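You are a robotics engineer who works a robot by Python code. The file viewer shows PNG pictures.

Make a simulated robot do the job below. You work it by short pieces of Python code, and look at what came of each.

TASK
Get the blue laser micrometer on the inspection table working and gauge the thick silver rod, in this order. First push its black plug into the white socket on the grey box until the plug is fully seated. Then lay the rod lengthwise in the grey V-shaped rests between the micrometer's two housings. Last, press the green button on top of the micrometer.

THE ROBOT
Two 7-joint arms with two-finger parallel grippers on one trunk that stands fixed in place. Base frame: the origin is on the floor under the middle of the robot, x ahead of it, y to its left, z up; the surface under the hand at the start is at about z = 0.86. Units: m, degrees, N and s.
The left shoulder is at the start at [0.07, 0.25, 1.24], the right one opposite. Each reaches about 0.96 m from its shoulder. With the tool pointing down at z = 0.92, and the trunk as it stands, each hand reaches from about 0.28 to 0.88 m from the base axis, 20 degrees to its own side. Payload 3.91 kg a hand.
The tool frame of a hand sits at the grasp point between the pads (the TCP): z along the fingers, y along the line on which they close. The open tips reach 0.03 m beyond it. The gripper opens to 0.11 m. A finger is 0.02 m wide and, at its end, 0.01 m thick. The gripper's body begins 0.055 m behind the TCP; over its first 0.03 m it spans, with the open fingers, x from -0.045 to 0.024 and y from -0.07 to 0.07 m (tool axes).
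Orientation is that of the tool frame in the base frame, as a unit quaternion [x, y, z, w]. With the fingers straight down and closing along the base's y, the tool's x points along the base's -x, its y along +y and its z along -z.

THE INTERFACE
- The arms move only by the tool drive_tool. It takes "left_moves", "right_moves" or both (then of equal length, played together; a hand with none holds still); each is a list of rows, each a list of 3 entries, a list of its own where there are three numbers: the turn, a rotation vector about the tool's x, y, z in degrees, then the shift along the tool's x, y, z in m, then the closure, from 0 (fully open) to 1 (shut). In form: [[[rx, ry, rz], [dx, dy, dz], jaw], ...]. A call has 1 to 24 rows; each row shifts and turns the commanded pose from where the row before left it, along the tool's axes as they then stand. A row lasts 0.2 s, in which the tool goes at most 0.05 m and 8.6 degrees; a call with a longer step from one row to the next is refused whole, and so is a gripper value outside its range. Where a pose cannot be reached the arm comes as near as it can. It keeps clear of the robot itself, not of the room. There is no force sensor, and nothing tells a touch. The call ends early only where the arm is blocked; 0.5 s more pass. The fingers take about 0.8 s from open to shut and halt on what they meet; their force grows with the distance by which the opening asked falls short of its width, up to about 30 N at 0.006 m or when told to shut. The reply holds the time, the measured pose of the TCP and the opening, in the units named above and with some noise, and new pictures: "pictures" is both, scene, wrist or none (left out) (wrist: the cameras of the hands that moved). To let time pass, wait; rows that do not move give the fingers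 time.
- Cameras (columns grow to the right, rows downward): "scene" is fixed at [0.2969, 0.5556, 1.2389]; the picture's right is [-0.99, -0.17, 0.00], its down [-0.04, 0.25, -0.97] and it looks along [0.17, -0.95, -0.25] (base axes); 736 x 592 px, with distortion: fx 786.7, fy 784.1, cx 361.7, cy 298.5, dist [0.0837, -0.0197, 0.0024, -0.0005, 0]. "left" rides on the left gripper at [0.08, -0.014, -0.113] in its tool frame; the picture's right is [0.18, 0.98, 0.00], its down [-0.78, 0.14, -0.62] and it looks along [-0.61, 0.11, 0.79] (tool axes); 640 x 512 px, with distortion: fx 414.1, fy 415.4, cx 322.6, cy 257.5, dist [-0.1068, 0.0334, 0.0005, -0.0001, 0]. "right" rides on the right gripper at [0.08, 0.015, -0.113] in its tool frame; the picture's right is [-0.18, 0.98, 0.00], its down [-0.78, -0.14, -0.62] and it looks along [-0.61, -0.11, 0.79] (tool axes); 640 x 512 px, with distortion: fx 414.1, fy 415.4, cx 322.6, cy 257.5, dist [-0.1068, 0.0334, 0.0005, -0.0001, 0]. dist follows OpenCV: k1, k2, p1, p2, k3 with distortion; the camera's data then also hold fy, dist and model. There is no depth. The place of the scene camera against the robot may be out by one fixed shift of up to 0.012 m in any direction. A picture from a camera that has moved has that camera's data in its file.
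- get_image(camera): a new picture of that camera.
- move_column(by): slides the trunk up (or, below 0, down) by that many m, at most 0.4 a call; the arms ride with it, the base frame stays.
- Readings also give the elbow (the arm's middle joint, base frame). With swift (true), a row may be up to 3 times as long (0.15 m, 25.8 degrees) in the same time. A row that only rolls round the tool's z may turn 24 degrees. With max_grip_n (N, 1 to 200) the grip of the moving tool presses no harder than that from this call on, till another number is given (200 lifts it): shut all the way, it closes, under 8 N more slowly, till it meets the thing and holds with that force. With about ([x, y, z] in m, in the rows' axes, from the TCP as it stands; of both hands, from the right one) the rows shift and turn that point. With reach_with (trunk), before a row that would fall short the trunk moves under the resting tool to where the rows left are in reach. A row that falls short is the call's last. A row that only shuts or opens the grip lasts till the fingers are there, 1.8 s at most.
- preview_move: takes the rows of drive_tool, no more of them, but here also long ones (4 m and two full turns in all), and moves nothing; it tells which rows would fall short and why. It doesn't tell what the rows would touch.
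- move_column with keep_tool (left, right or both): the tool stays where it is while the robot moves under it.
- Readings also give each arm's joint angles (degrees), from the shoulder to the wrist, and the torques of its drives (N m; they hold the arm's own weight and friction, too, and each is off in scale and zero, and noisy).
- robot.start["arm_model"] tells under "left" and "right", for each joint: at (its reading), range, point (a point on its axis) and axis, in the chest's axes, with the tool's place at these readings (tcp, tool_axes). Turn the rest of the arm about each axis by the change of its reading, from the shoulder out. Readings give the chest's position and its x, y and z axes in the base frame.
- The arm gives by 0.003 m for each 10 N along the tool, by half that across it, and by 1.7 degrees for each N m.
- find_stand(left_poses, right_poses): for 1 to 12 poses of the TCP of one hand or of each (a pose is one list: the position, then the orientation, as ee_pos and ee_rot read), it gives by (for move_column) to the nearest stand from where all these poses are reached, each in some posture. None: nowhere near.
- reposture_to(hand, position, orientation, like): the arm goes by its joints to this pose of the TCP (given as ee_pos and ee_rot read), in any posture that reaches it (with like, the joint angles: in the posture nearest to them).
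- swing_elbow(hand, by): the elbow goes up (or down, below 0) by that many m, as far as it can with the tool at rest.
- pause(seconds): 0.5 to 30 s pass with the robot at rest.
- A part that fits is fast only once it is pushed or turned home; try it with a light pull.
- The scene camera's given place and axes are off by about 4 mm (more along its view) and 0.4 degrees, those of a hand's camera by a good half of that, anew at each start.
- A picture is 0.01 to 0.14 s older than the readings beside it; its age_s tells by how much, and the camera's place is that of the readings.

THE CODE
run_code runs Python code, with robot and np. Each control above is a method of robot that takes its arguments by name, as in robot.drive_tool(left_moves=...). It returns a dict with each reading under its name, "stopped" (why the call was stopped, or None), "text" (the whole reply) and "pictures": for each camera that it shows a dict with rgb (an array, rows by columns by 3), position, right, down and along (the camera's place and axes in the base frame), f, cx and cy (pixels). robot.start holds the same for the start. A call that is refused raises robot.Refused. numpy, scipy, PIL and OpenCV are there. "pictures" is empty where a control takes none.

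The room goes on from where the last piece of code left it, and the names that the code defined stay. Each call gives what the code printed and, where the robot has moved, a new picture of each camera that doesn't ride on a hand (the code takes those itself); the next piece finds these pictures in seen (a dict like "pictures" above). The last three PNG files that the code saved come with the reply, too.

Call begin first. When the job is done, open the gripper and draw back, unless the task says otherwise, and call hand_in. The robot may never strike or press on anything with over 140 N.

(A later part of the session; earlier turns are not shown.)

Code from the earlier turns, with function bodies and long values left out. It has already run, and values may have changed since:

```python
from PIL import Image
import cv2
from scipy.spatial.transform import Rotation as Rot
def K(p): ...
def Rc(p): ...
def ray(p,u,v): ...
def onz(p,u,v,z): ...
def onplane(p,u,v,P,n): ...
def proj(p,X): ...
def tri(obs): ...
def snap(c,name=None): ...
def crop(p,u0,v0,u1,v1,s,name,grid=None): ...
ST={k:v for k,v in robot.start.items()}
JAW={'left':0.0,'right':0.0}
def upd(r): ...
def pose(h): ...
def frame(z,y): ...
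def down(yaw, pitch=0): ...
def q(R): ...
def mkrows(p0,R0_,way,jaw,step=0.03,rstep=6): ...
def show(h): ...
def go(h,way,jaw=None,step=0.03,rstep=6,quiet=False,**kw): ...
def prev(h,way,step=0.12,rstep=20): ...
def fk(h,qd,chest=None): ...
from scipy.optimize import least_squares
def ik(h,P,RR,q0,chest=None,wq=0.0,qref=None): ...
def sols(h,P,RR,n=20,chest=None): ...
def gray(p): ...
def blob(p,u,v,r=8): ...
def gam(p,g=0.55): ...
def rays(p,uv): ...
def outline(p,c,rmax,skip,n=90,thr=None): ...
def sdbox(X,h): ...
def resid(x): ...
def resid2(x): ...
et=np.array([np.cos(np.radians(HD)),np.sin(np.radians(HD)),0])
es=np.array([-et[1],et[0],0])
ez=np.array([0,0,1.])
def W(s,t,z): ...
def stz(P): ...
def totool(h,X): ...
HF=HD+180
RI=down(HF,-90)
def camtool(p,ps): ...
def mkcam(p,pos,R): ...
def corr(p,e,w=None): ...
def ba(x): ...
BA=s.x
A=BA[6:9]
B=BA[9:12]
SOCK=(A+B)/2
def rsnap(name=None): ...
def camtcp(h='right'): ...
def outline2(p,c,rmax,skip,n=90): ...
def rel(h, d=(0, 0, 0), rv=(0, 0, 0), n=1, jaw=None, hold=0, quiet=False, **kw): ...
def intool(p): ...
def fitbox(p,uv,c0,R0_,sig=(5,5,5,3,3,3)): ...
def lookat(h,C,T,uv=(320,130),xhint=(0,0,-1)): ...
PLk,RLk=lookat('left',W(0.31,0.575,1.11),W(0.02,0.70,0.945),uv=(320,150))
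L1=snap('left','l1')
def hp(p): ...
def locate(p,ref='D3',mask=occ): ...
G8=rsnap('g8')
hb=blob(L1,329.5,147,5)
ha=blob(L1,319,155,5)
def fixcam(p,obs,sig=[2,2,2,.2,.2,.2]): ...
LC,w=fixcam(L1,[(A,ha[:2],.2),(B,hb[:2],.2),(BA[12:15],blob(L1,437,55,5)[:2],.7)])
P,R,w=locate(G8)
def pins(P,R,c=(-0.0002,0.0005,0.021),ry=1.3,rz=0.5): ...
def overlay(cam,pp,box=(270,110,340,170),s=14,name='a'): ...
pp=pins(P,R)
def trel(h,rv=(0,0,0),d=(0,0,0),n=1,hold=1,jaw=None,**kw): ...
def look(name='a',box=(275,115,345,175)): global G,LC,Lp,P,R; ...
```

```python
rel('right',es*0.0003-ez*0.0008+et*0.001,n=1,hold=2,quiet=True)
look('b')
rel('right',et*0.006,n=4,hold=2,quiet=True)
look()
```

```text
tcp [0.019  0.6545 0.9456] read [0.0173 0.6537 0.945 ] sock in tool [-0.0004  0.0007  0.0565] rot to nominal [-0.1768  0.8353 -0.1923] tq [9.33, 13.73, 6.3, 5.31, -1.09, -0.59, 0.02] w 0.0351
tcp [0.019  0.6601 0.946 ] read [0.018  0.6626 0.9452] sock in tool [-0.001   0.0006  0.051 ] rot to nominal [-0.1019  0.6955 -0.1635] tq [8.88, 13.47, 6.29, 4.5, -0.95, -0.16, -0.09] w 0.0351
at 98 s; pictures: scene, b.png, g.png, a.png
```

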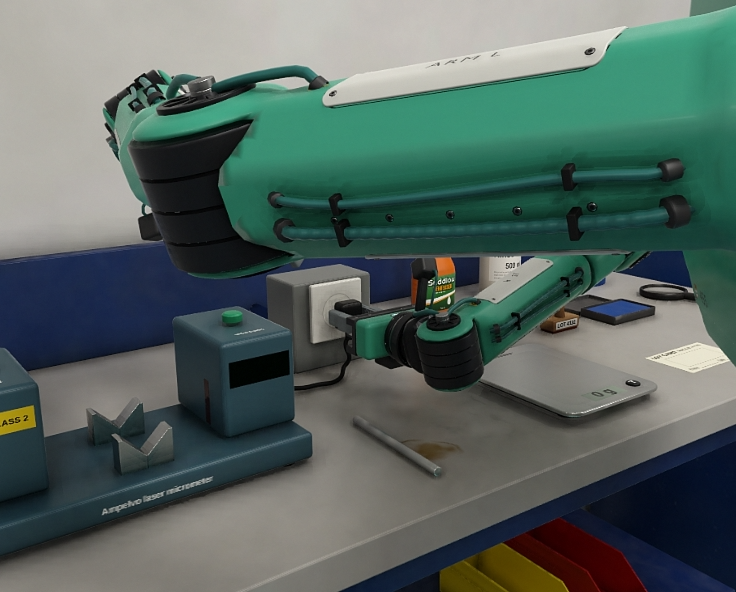

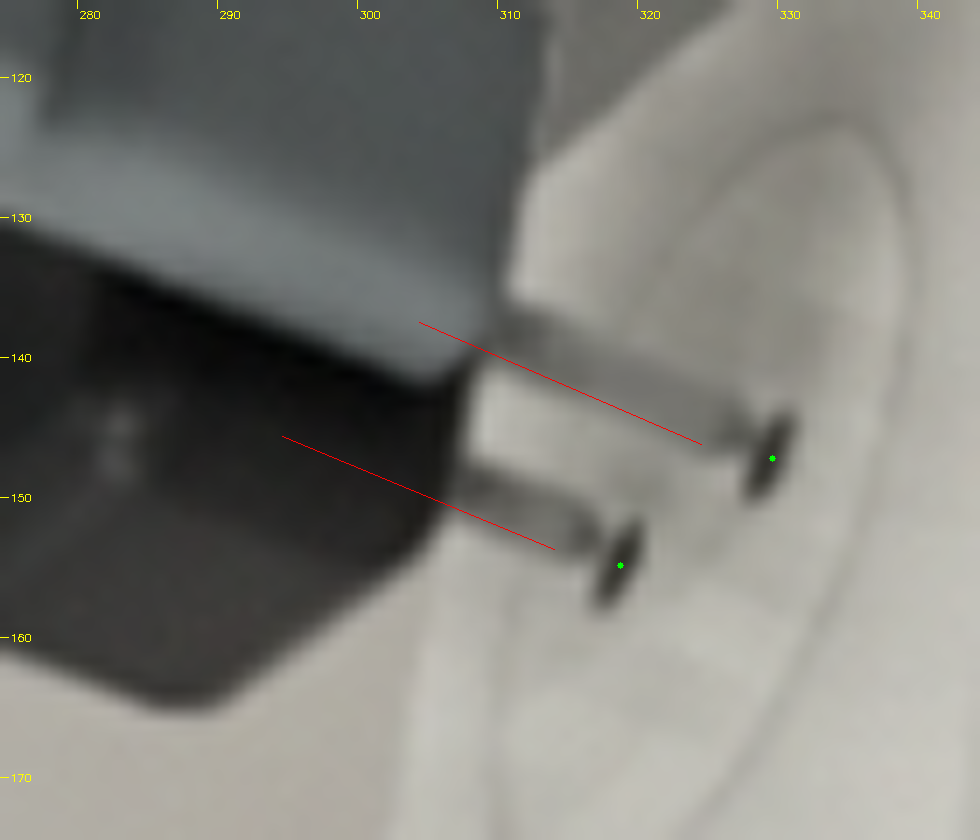

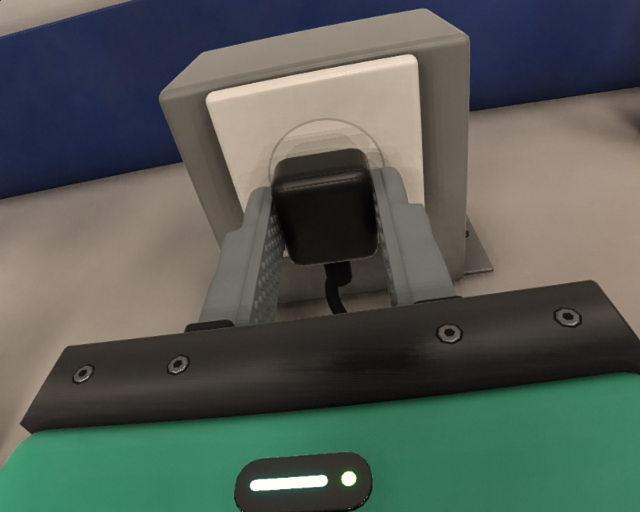

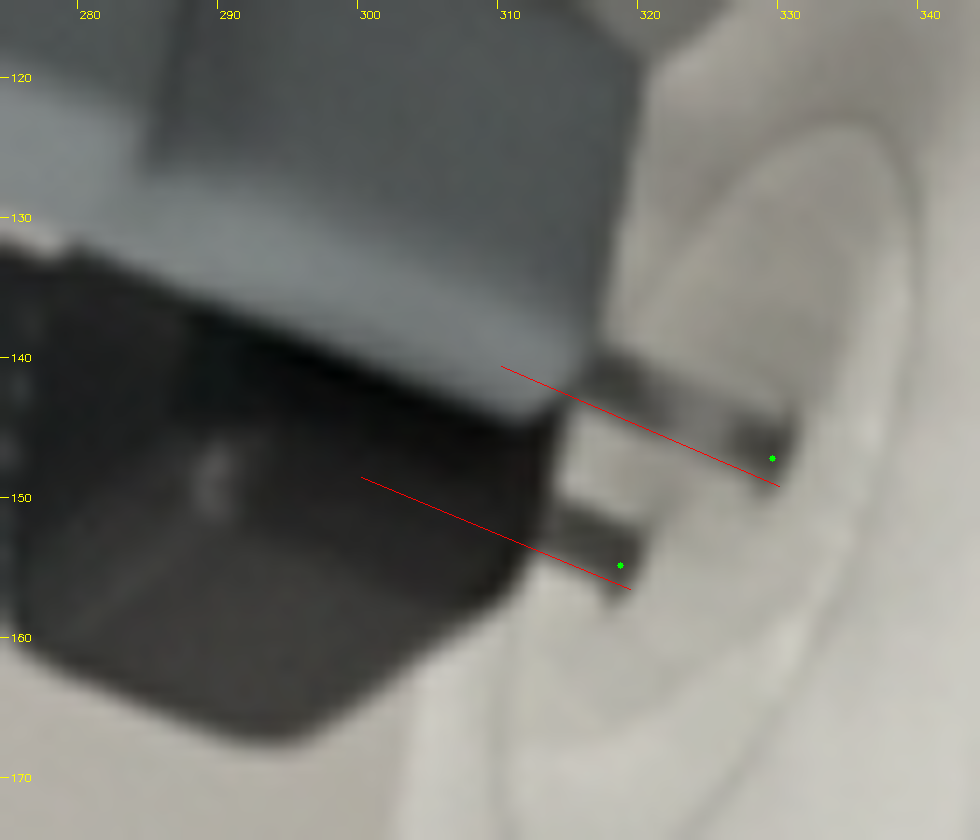

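```python
rel('right',et*0.008+ez*0.0002,n=5,hold=2,quiet=True)
look(box=(285,120,355,180))
```

```text
tcp [0.019  0.6651 0.946 ] read [0.0177 0.6648 0.9456] sock in tool [-0.0011  0.0007  0.0459] rot to nominal [-0.1402  0.5839 -0.0944] tq [11.03, 14.71, 7.39, 3.38, -0.87, -0.34, 0.02] w 0.0351
at 99 s; pictures: scene, g.png, a.png
```

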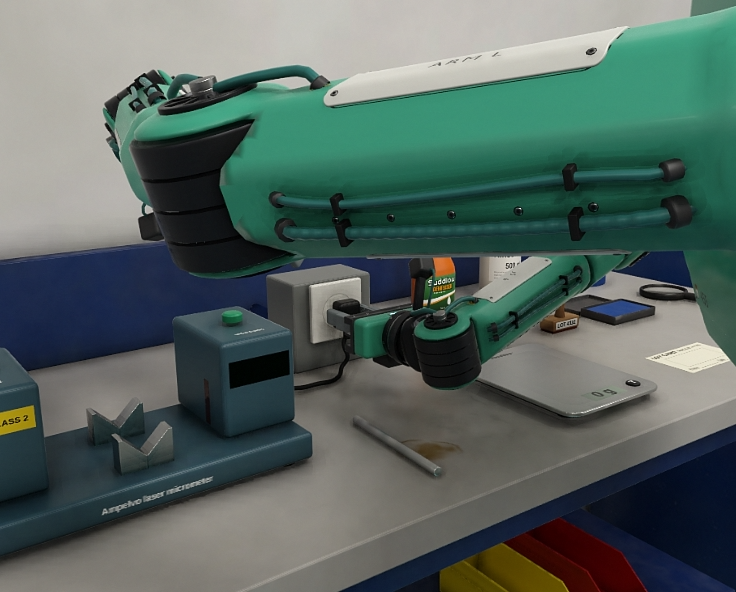

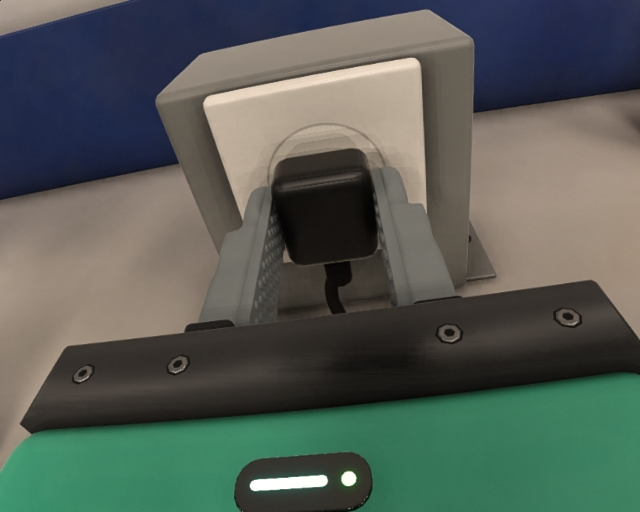

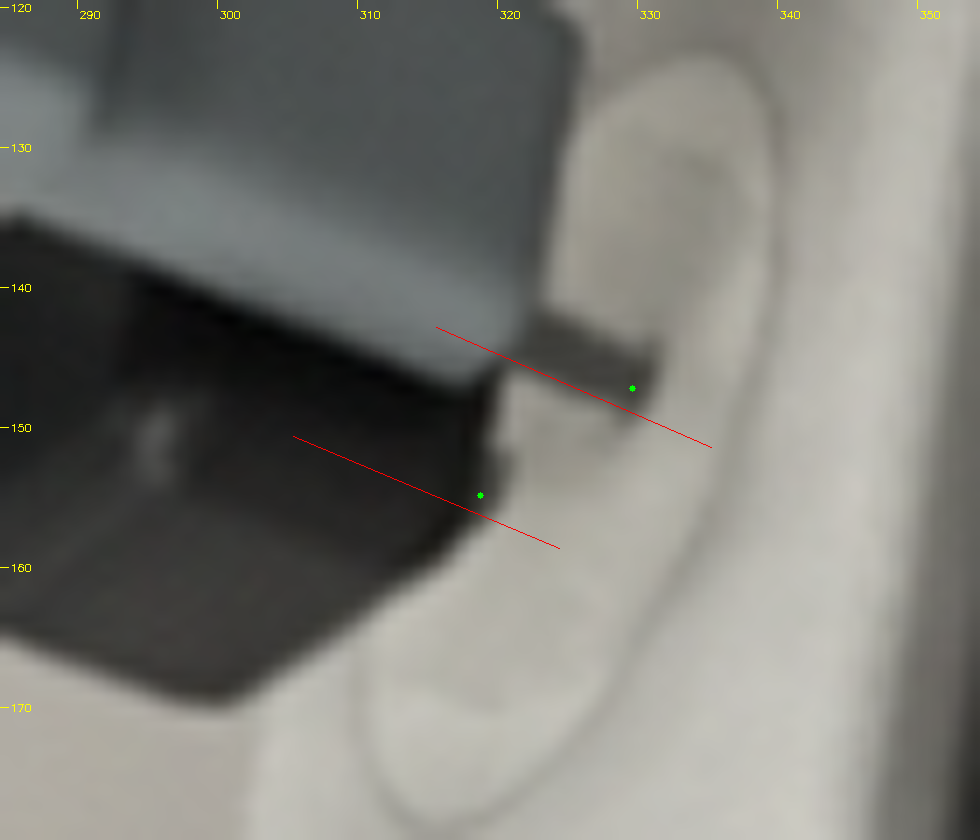

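```python
cmd=0.6601+0.008
for d in (0.006,0.005):
    rel('right',et*d,n=4,hold=2,quiet=True);cmd+=d
    look(box=(285,120,355,180));print('cmd',cmd,'lag',cmd-stz(P)[1])
```

```text
tcp [0.019  0.6691 0.946 ] read [0.0171 0.6679 0.9451] sock in tool [-0.0012  0.0007  0.042 ] rot to nominal [-0.1671  0.5727  0.0009] tq [10.91, 15.8, 9.15, 1.5, -0.84, -0.24, 0.17] w 0.0351
cmd 0.6741 lag 0.005026706489041355
tcp [0.019  0.6705 0.946 ] read [0.0178 0.6709 0.9445] sock in tool [-0.0012  0.0007  0.0405] rot to nominal [-0.2654  0.6145  0.0373] tq [12.44, 17.03, 10.03, -0.35, -0.68, 0.23, 0.16] w 0.0351
cmd 0.6791 lag 0.008553914149226793
at 102 s; pictures: scene, g.png, a.png
```

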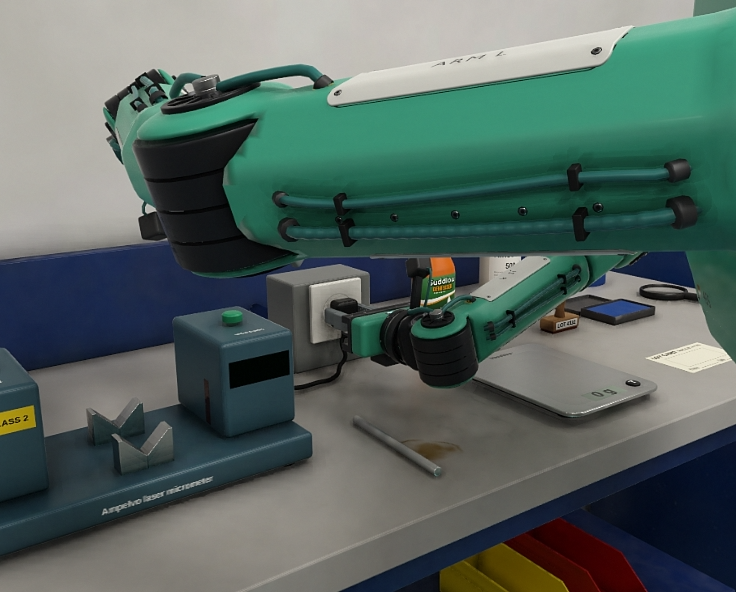

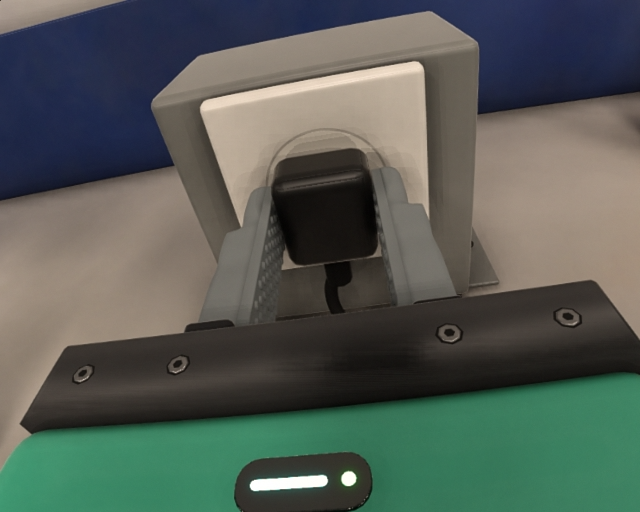

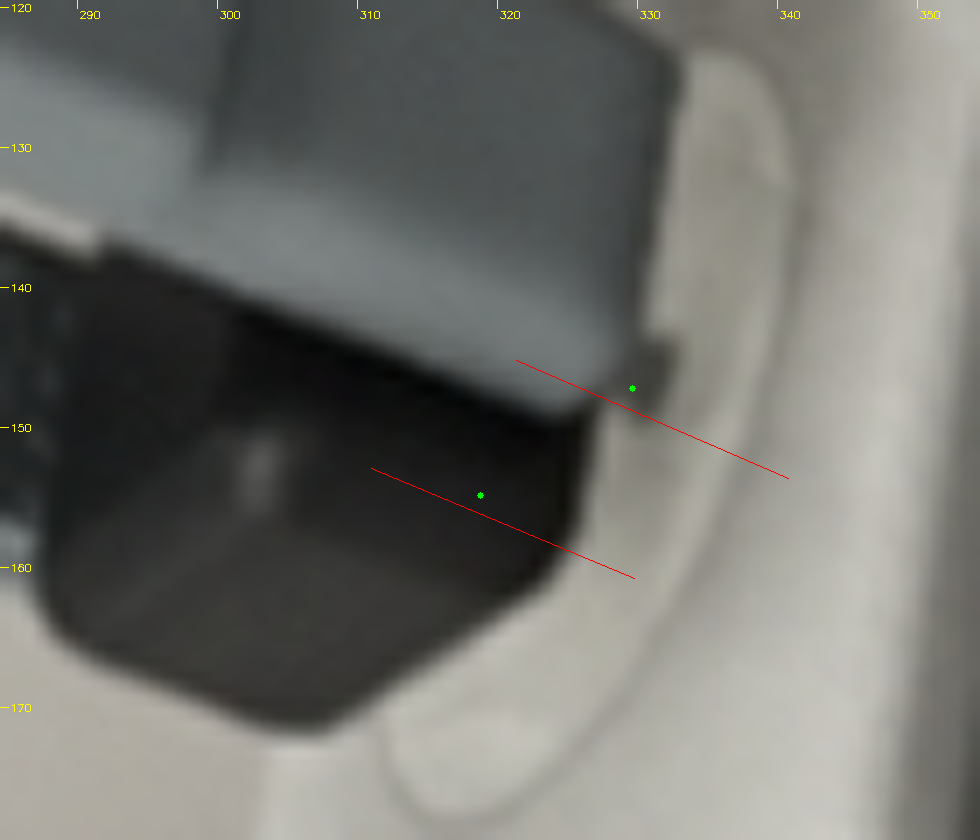

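```python
def jac(h):
    qd=np.array(ST[h+'_joint angles']);p0,R0_,_=fk(h,qd);J=[]
    for i in range(7):
        d=np.zeros(7);d[i]=0.01;p,R_,_=fk(h,qd+d);J.append(np.r_[p-p0,Rot.from_matrix(R_@R0_.T).as_rotvec()]/np.radians(.01))
    return np.array(J).T
TQ0=np.array([9.4,13.75,6.35,5.0,-1.1,-0.5,-0.03])
def force(h='right',tq0=None):
    J=jac(h);return np.linalg.lstsq(J[:3].T,np.array(ST[h+'_joint torques'])-(TQ0 if tq0 is None else tq0),rcond=None)[0]
print(stz(force()))
for d in (0.003,0.003):
    rel('right',et*d,n=3,hold=2,quiet=True);cmd+=d
    look(box=(285,120,355,180));print('cmd',cmd,'lag',cmd-stz(P)[1],'F',stz(force()))
```

```text
[ 2.1715 19.0225 -2.7703]
tcp [0.019  0.6742 0.9463] read [0.0175 0.6748 0.9454] sock in tool [-0.0014  0.0007  0.0369] rot to nominal [-0.2674  0.7468  0.0882] tq [14.21, 18.05, 10.17, 0.01, -0.97, -0.05, 0.16] w 0.0351
cmd 0.6821 lag 0.0079371147845132 F [ 1.9982 19.4204 -0.1301]
tcp [0.019  0.6753 0.9463] read [0.0178 0.6755 0.946 ] sock in tool [-0.0015  0.0007  0.0357] rot to nominal [-0.1901  0.7492  0.0877] tq [13.7, 17.07, 10.17, -0.87, -0.58, 0.3, 0.13] w 0.0351
cmd 0.6851 lag 0.009751665564415757 F [ 4.1222 21.8092 -3.0161]
at 104 s; pictures: scene, g.png, a.png
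```

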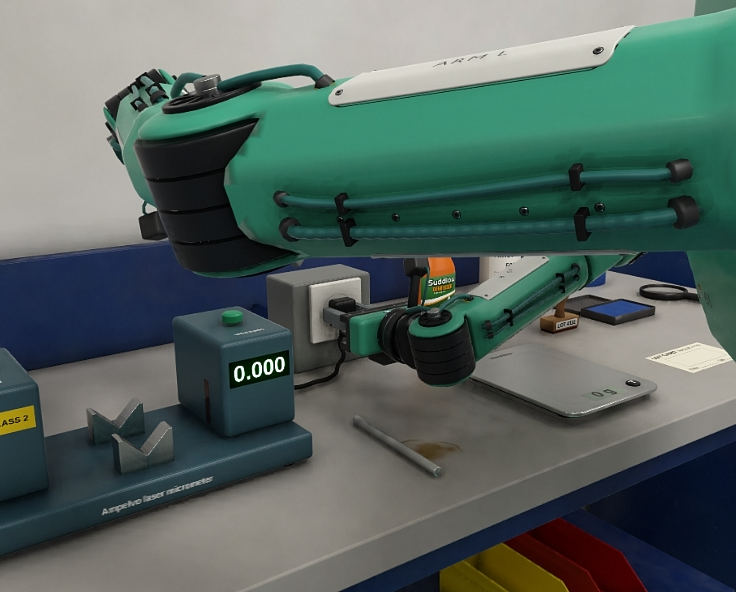

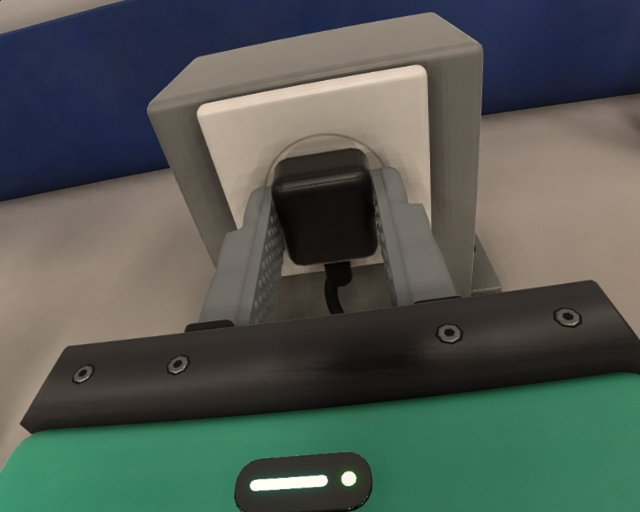

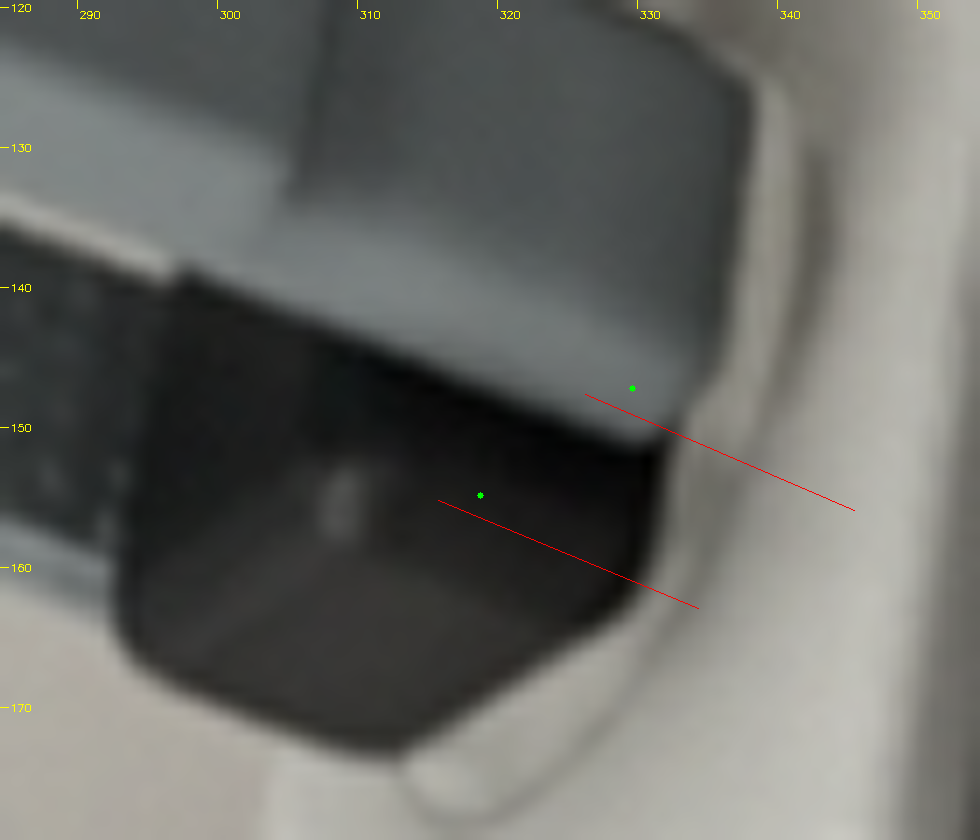

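```python
for d in (0.003,0.003):
    rel('right',et*d,n=3,hold=2,quiet=True);cmd+=d
    look(box=(285,120,355,180));print('cmd',cmd,'lag',cmd-stz(P)[1],'F',stz(force()))
```

```text
tcp [0.019  0.6754 0.9461] read [0.0178 0.6757 0.9459] sock in tool [-0.0013  0.0006  0.0356] rot to nominal [-0.1577  0.6399 -0.0582] tq [13.98, 17.43, 11.4, -3.34, -0.01, 0.63, 0.11] w 0.0351
cmd 0.6881 lag 0.012664811941517695 F [ 5.7518 29.5229 -6.2507]
tcp [0.019  0.6765 0.9458] read [0.0171 0.6769 0.9442] sock in tool [-0.0011  0.0006  0.0346] rot to nominal [-0.1884  0.4532 -0.1986] tq [14.89, 18.48, 11.21, -4.58, -0.2, 0.87, 0.03] w 0.0352
cmd 0.6911 lag 0.014631288980091584 F [ 5.936  33.4048 -7.0042]
at 106 s; pictures: scene, g.png, a.png
```

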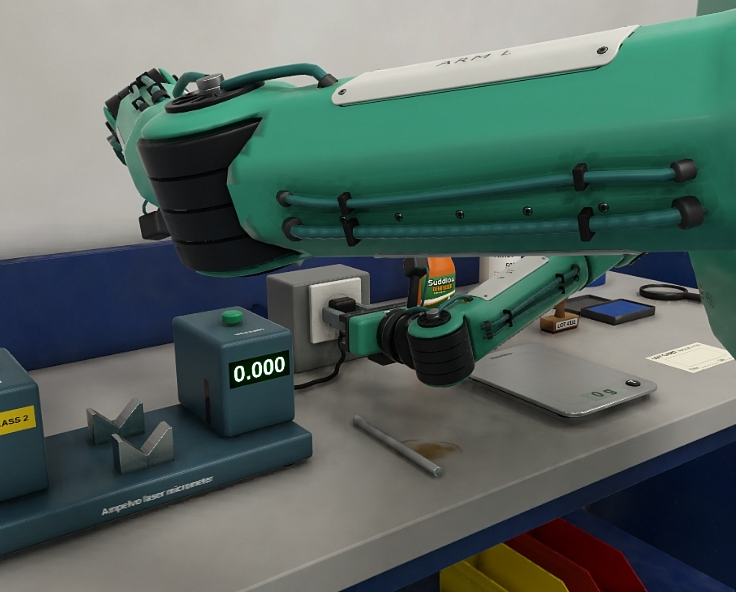

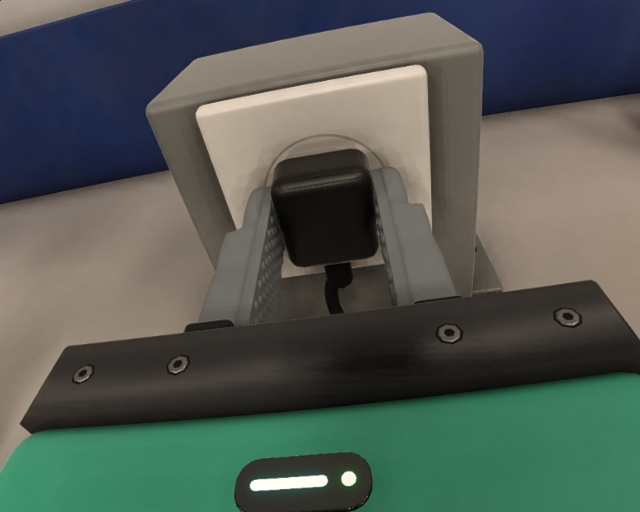

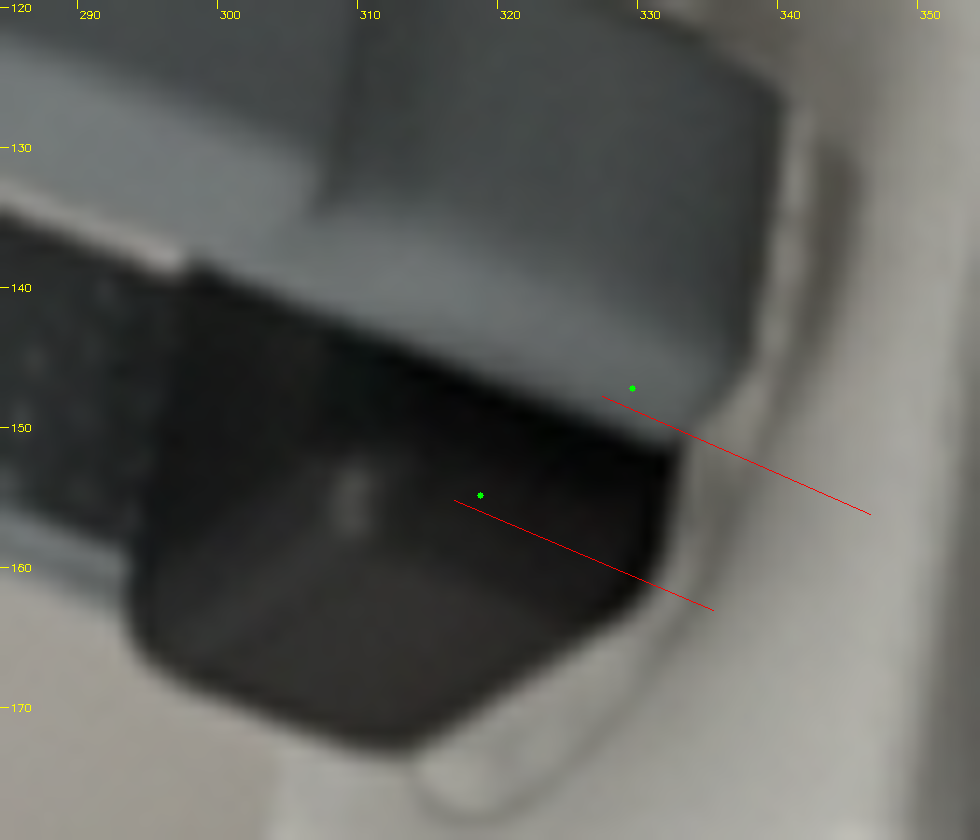

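```python
rel('right',-et*0.0125,n=5,hold=2,quiet=True);cmd-=0.0125
look(box=(285,120,355,180));print('cmd',cmd,'lag',cmd-stz(P)[1],'F',stz(force()))
r=upd(robot.drive_tool(right_moves=[[[0,0,0],[0,0,0],j] for j in (0.7,0.6,0.5,0.45,0.45)],pictures='none'));JAW['right']=0.45
rel('right',-et*0.055,n=6,hold=1)
G=rsnap('g');Lp=snap('left')
crop(gam(Lp,0.8),270,85,380,215,8,'a',10)
```

```text
tcp [0.0189 0.6767 0.9458] read [0.0171 0.6769 0.9442] sock in tool [-0.0011  0.0006  0.0344] rot to nominal [-0.1993  0.4738 -0.1227] tq [10.85, 15.09, 7.98, 4.03, -1.09, -0.22, -0.07] w 0.0351
cmd 0.6786000000000001 lag 0.0019351091376768048 F [0.5263 4.9659 0.9981]
right pos [ 0.4513 -0.4297  0.945 ] z [ 0.706  -0.7079 -0.0215] y [-0.7081 -0.7061 -0.0002] w 0.0604 
   q [9.3, 61.3, -54.0, 126.7, -45.5, -103.1, -77.7] elb [0.1158, -0.5935, 1.0419] tq [7.84, 13.19, 6.02, 5.5, -1.3, -0.25, 0.11] chest [0.0048, -0.0027, 1.2426]
at 111 s; pictures: scene, g.png, a.png
```

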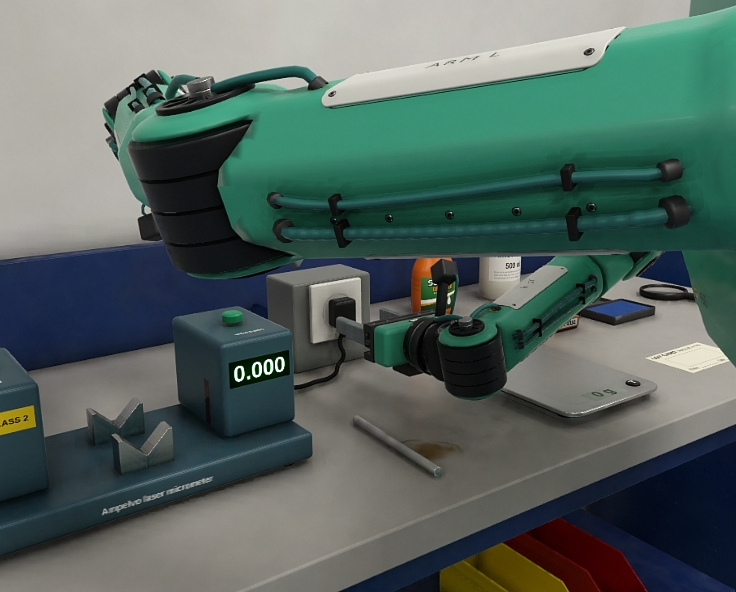

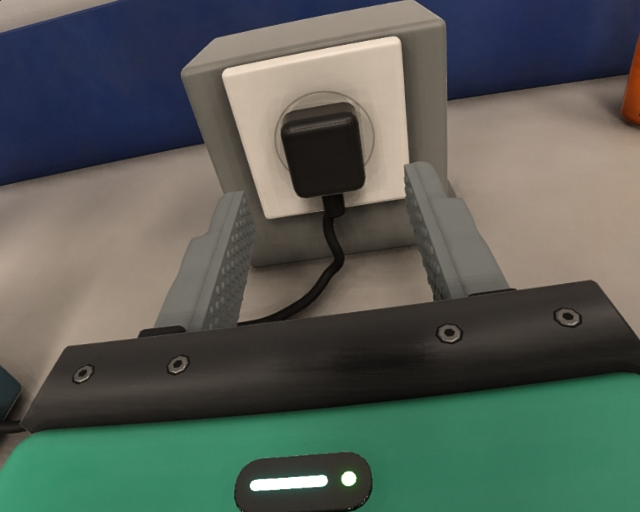

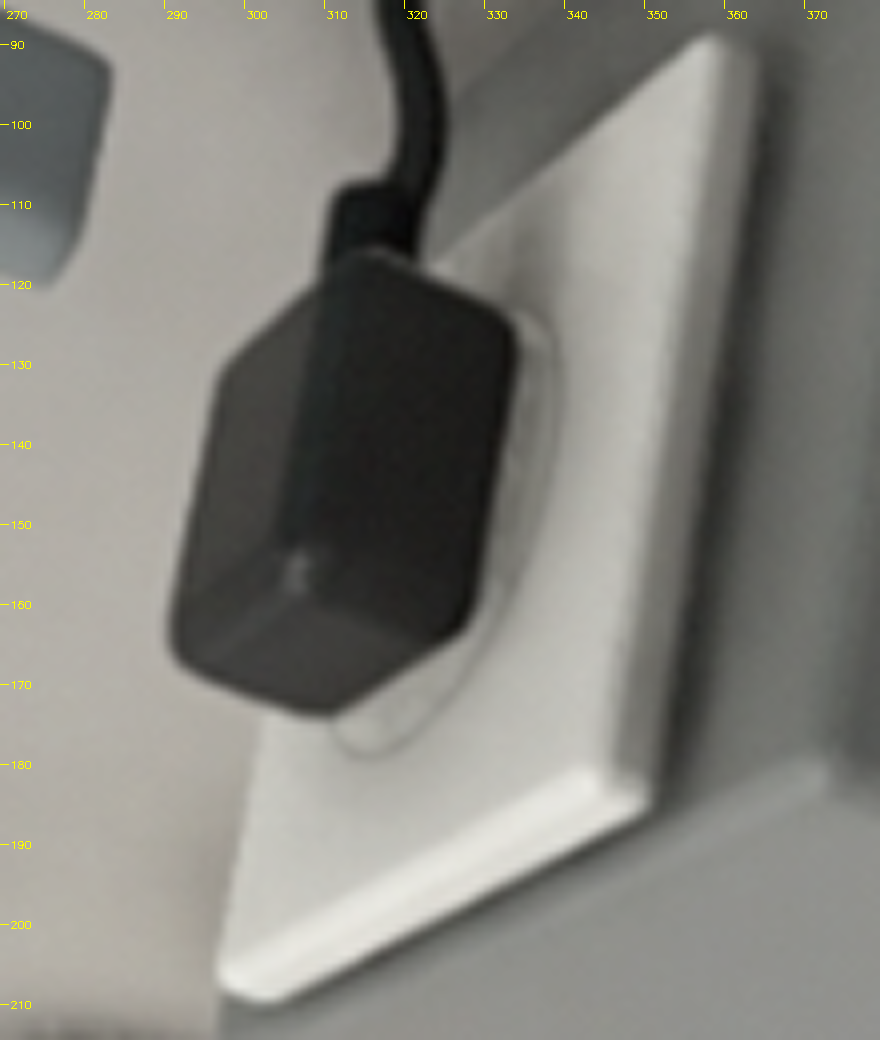

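```python
go('left',[(PLk+[0.02,0.08,0.12],RLk),([0.60,0.14,1.33],down(0,0))],step=0.03,rstep=6)
go('right',[(W(0.02,0.62,0.975),down(HF,-88)),(W(0.02,0.62,1.01),down(HF,-50)),(W(0.02,0.63,1.05),down(HF,-15)),(W(0.02,0.632,1.03),down(HF,0))],jaw=0.0,step=0.02,rstep=5)
T1=rsnap('t1');print(stz(T1['position']))
c=proj(T1,SOCK-0.01*et)[0].astype(int);print(c)
crop(gam(T1,0.8),c[0]-90,max(0,c[1]-70),c[0]+90,max(0,c[1]-70)+140,6,'a',10)
```

```text
left pos [0.6016 0.1399 1.3283] z [ 0.006 -0.    -1.   ] y [0.006 1.    0.   ] w 0.1102 
   q [118.8, 29.1, -91.1, 82.6, 113.5, -105.3, 56.0] elb [0.3848, 0.428, 1.413] tq [22.68, -1.55, 5.28, -3.01, -0.02, -0.26, -0.13] chest [0.0047, -0.0011, 1.2385]
   err [ 0.0016 -0.0001 -0.0017] [ 0.     -0.3438 -0.3438]
right pos [ 0.4599 -0.434   1.0313] z [ 0.0045  0.0003 -1.    ] y [-0.7061 -0.7081 -0.0034] w 0.11 
   q [29.5, 71.8, -23.1, 119.0, 79.2, -103.7, -99.2] elb [0.1513, -0.6243, 1.136] tq [13.28, 15.33, 9.37, 1.63, -0.28, -0.16, 0.12] chest [0.0037, -0.0028, 1.2425]
   err [0.0004 0.0004 0.0013] [ 0.0177 -0.2557  0.2776]
[0.0082 0.7114 1.144 ]
[305 -13]
at 123 s; pictures: scene, t1.png, a.png
```

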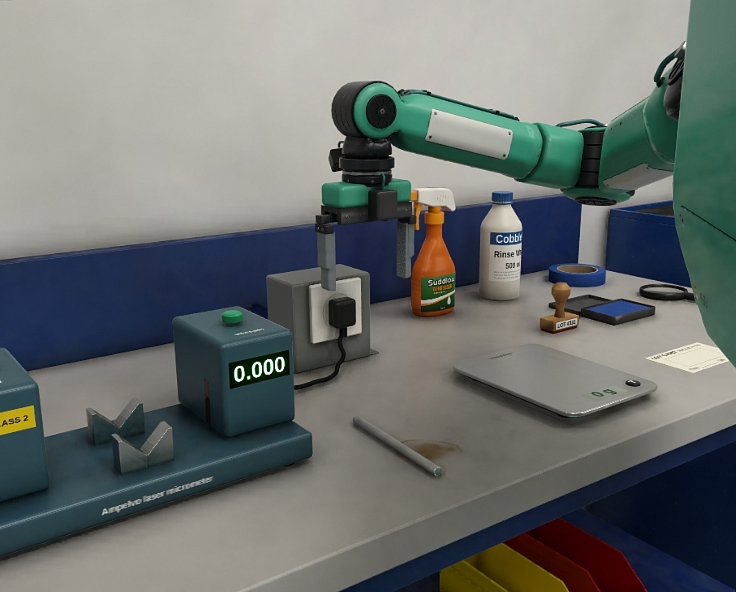

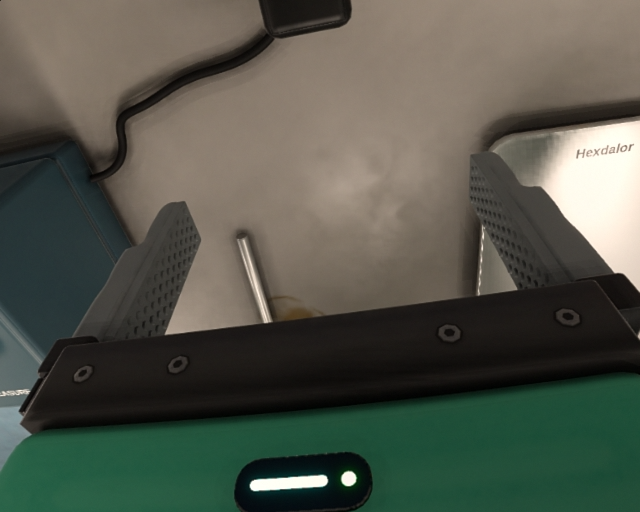

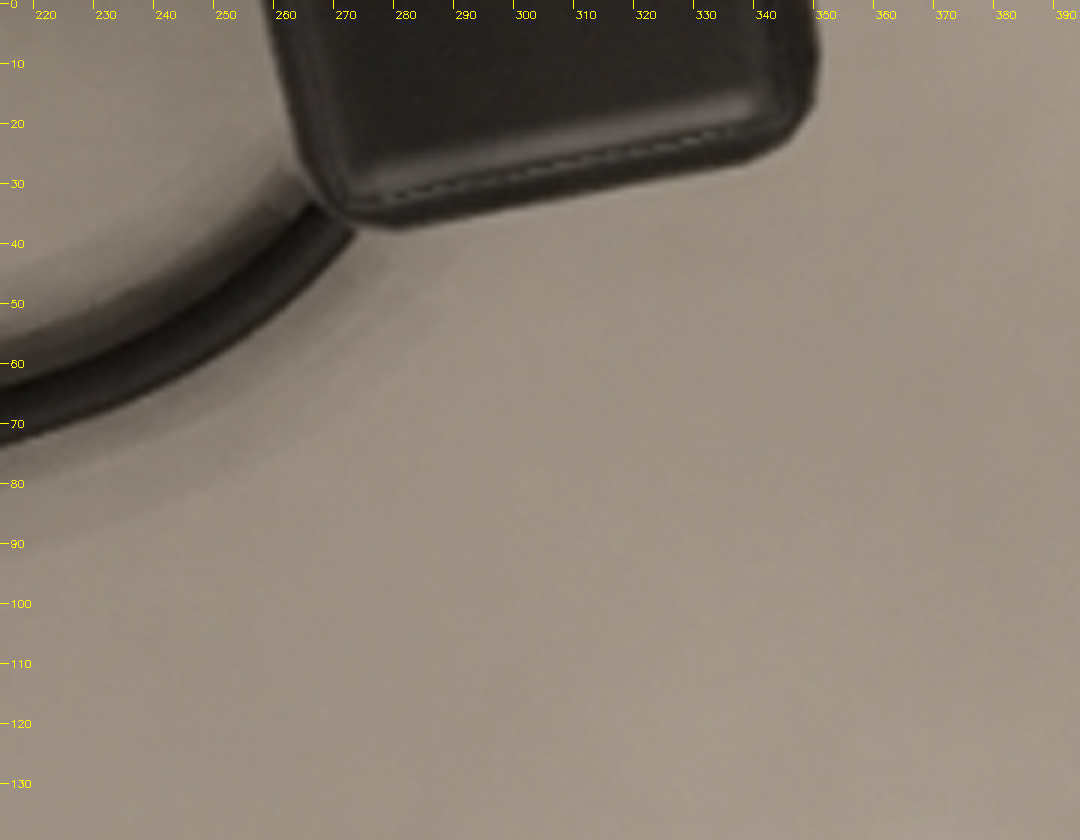

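```python
go('right',[(W(0.02,0.661,1.03),down(HF,-15))],step=0.02,rstep=5)
T1=rsnap('t1');print(stz(T1['position']))
c=proj(T1,SOCK-0.01*et)[0].astype(int);print(c)
crop(gam(T1,0.8),c[0]-90,max(0,c[1]-70),c[0]+90,max(0,c[1]-70)+140,6,'a',10)
```

```text
right pos [ 0.4796 -0.4541  1.0308] z [ 0.1788 -0.1843 -0.9665] y [-0.7113 -0.7029  0.0024] w 0.11 
   q [29.2, 73.2, -25.4, 122.1, 64.8, -99.9, -98.7] elb [0.1461, -0.6284, 1.1454] tq [11.76, 15.68, 9.5, 1.32, -0.5, 0.0, 0.18] chest [0.0038, -0.0026, 1.2425]
   err [-0.0004  0.0008  0.0008] [-0.0105  0.1843 -0.1379]
[0.0077 0.7099 1.1598]
[323 105]
at 124 s; pictures: scene, t1.png, a.png
```

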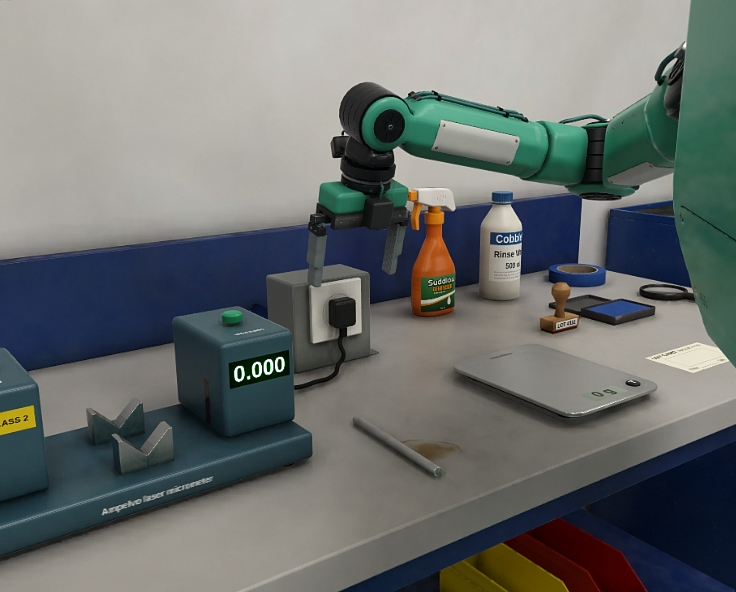

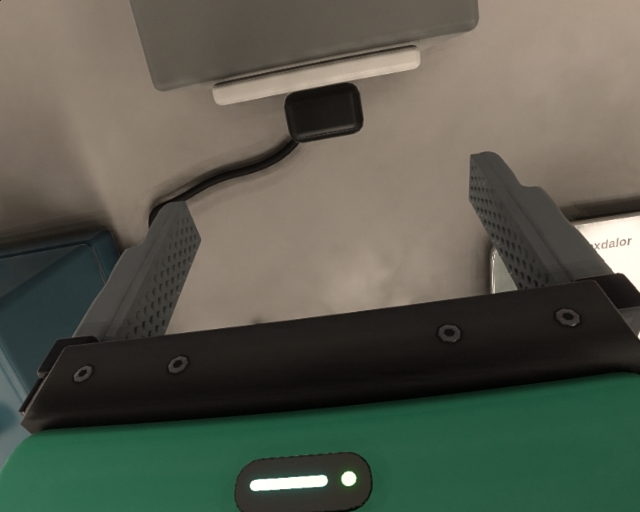

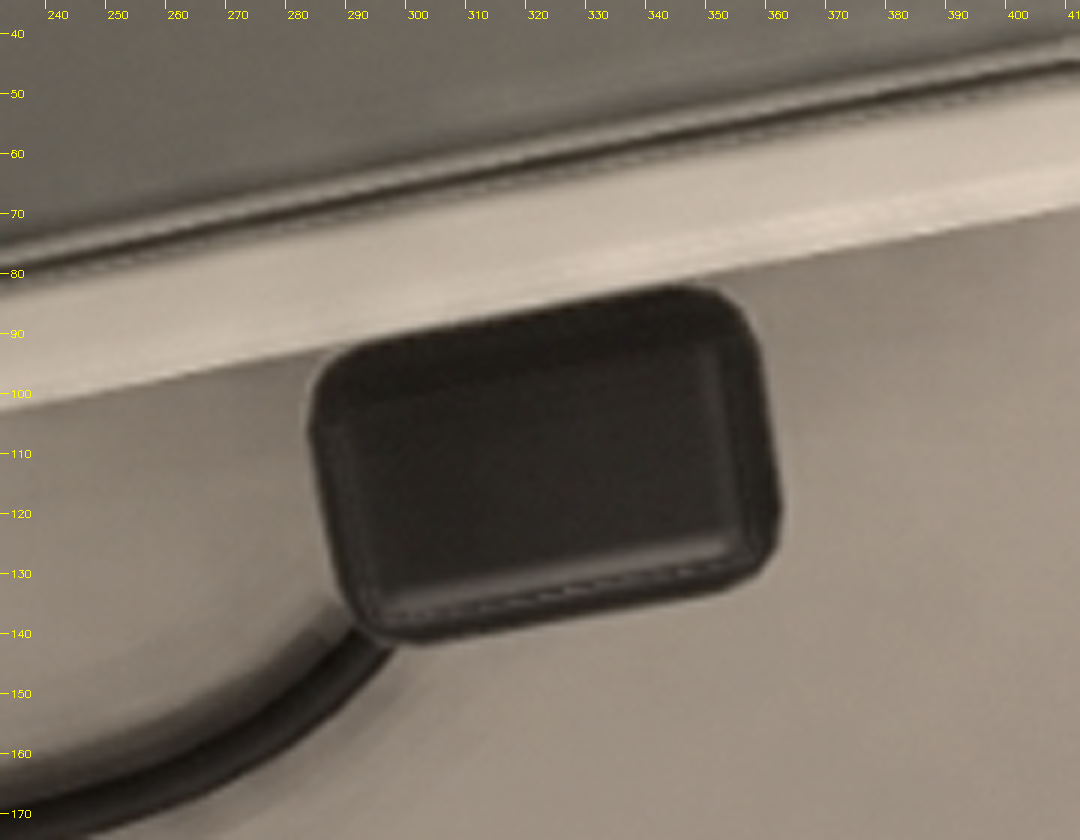

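```python
go('right',[(W(0.05,0.62,1.09),down(HF,0))])
r=upd(robot.swing_elbow(hand='right',by=0.07))
go('right',[(W(0.365,0.58,1.12),down(HF,-5))])
V1=rsnap('v1')
go('right',[(W(0.365,0.545,1.05),down(HF,0))])
V2=rsnap('v2')
```

```text
right pos [ 0.4726 -0.4061  1.0886] z [ 0. -0. -1.] y [-0.7106 -0.7036  0.    ] w 0.11 
   q [52.5, 70.6, -38.5, 118.4, 86.6, -109.1, -92.9] elb [0.1946, -0.6245, 1.1621] tq [13.99, 10.95, 9.19, 0.34, -0.12, 0.02, -0.07] chest [0.0048, -0.0016, 1.2359]
   err [ 0.0002 -0.0014 -0.0014] [ 0.      0.     -0.0838]
right pos [ 0.6651 -0.152   1.1214] z [ 0.0581 -0.0632 -0.9963] y [-0.7099 -0.7043  0.0032] w 0.11 
   q [88.8, 29.5, -78.3, 85.6, 82.9, -102.0, -80.1] elb [0.432, -0.4285, 1.2451] tq [26.34, 1.37, 10.23, 0.05, -0.37, 0.02, 0.08] chest [0.0058, -0.0003, 1.2472]
   err [-0.0026  0.0024  0.0014] [-0.0752  0.187  -0.0302]
right pos [ 0.6444 -0.1303  1.0481] z [ 0.0034  0.0029 -1.    ] y [-0.7093 -0.7049 -0.0045] w 0.11 
   q [82.1, 29.5, -78.3, 88.4, 82.4, -97.1, -77.3] elb [0.425, -0.4318, 1.1959] tq [27.79, 1.11, 10.24, 0.6, -0.16, -0.1, 0.06] chest [0.0063, 0.0004, 1.2415]
   err [ 0.0014 -0.0008 -0.0019] [ 0.1676 -0.1939  0.022 ]
at 130 s; pictures: scene, v1.png, v2.png
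```

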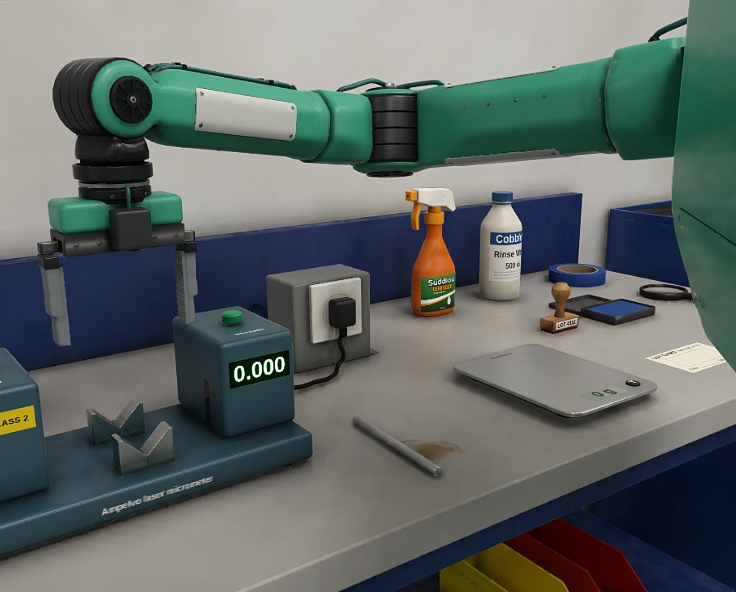

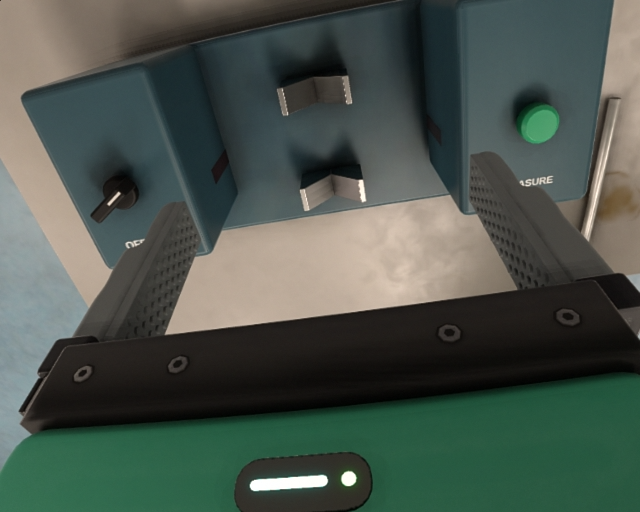

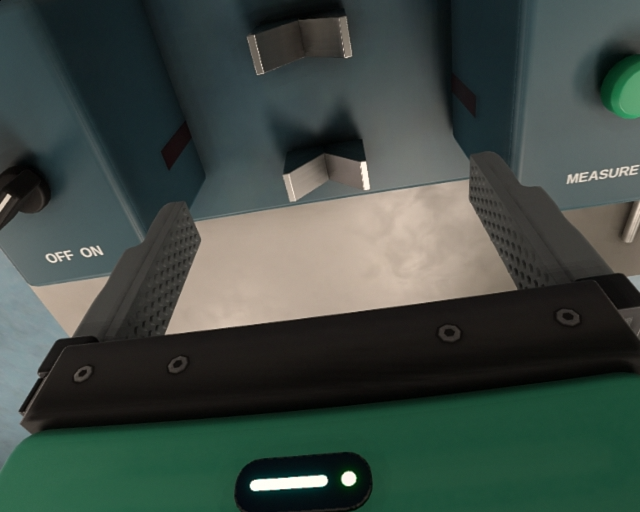

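```python
crop(gam(V1,0.7),260,60,390,220,7,'a',10);crop(gam(V2,0.7),230,0,390,215,5,'b',10)
S2=snap('scene');crop(gam(S2,0.8),70,385,190,485,9,'c',10)
```

```text
at 130 s; pictures: a.png, b.png, c.png
```

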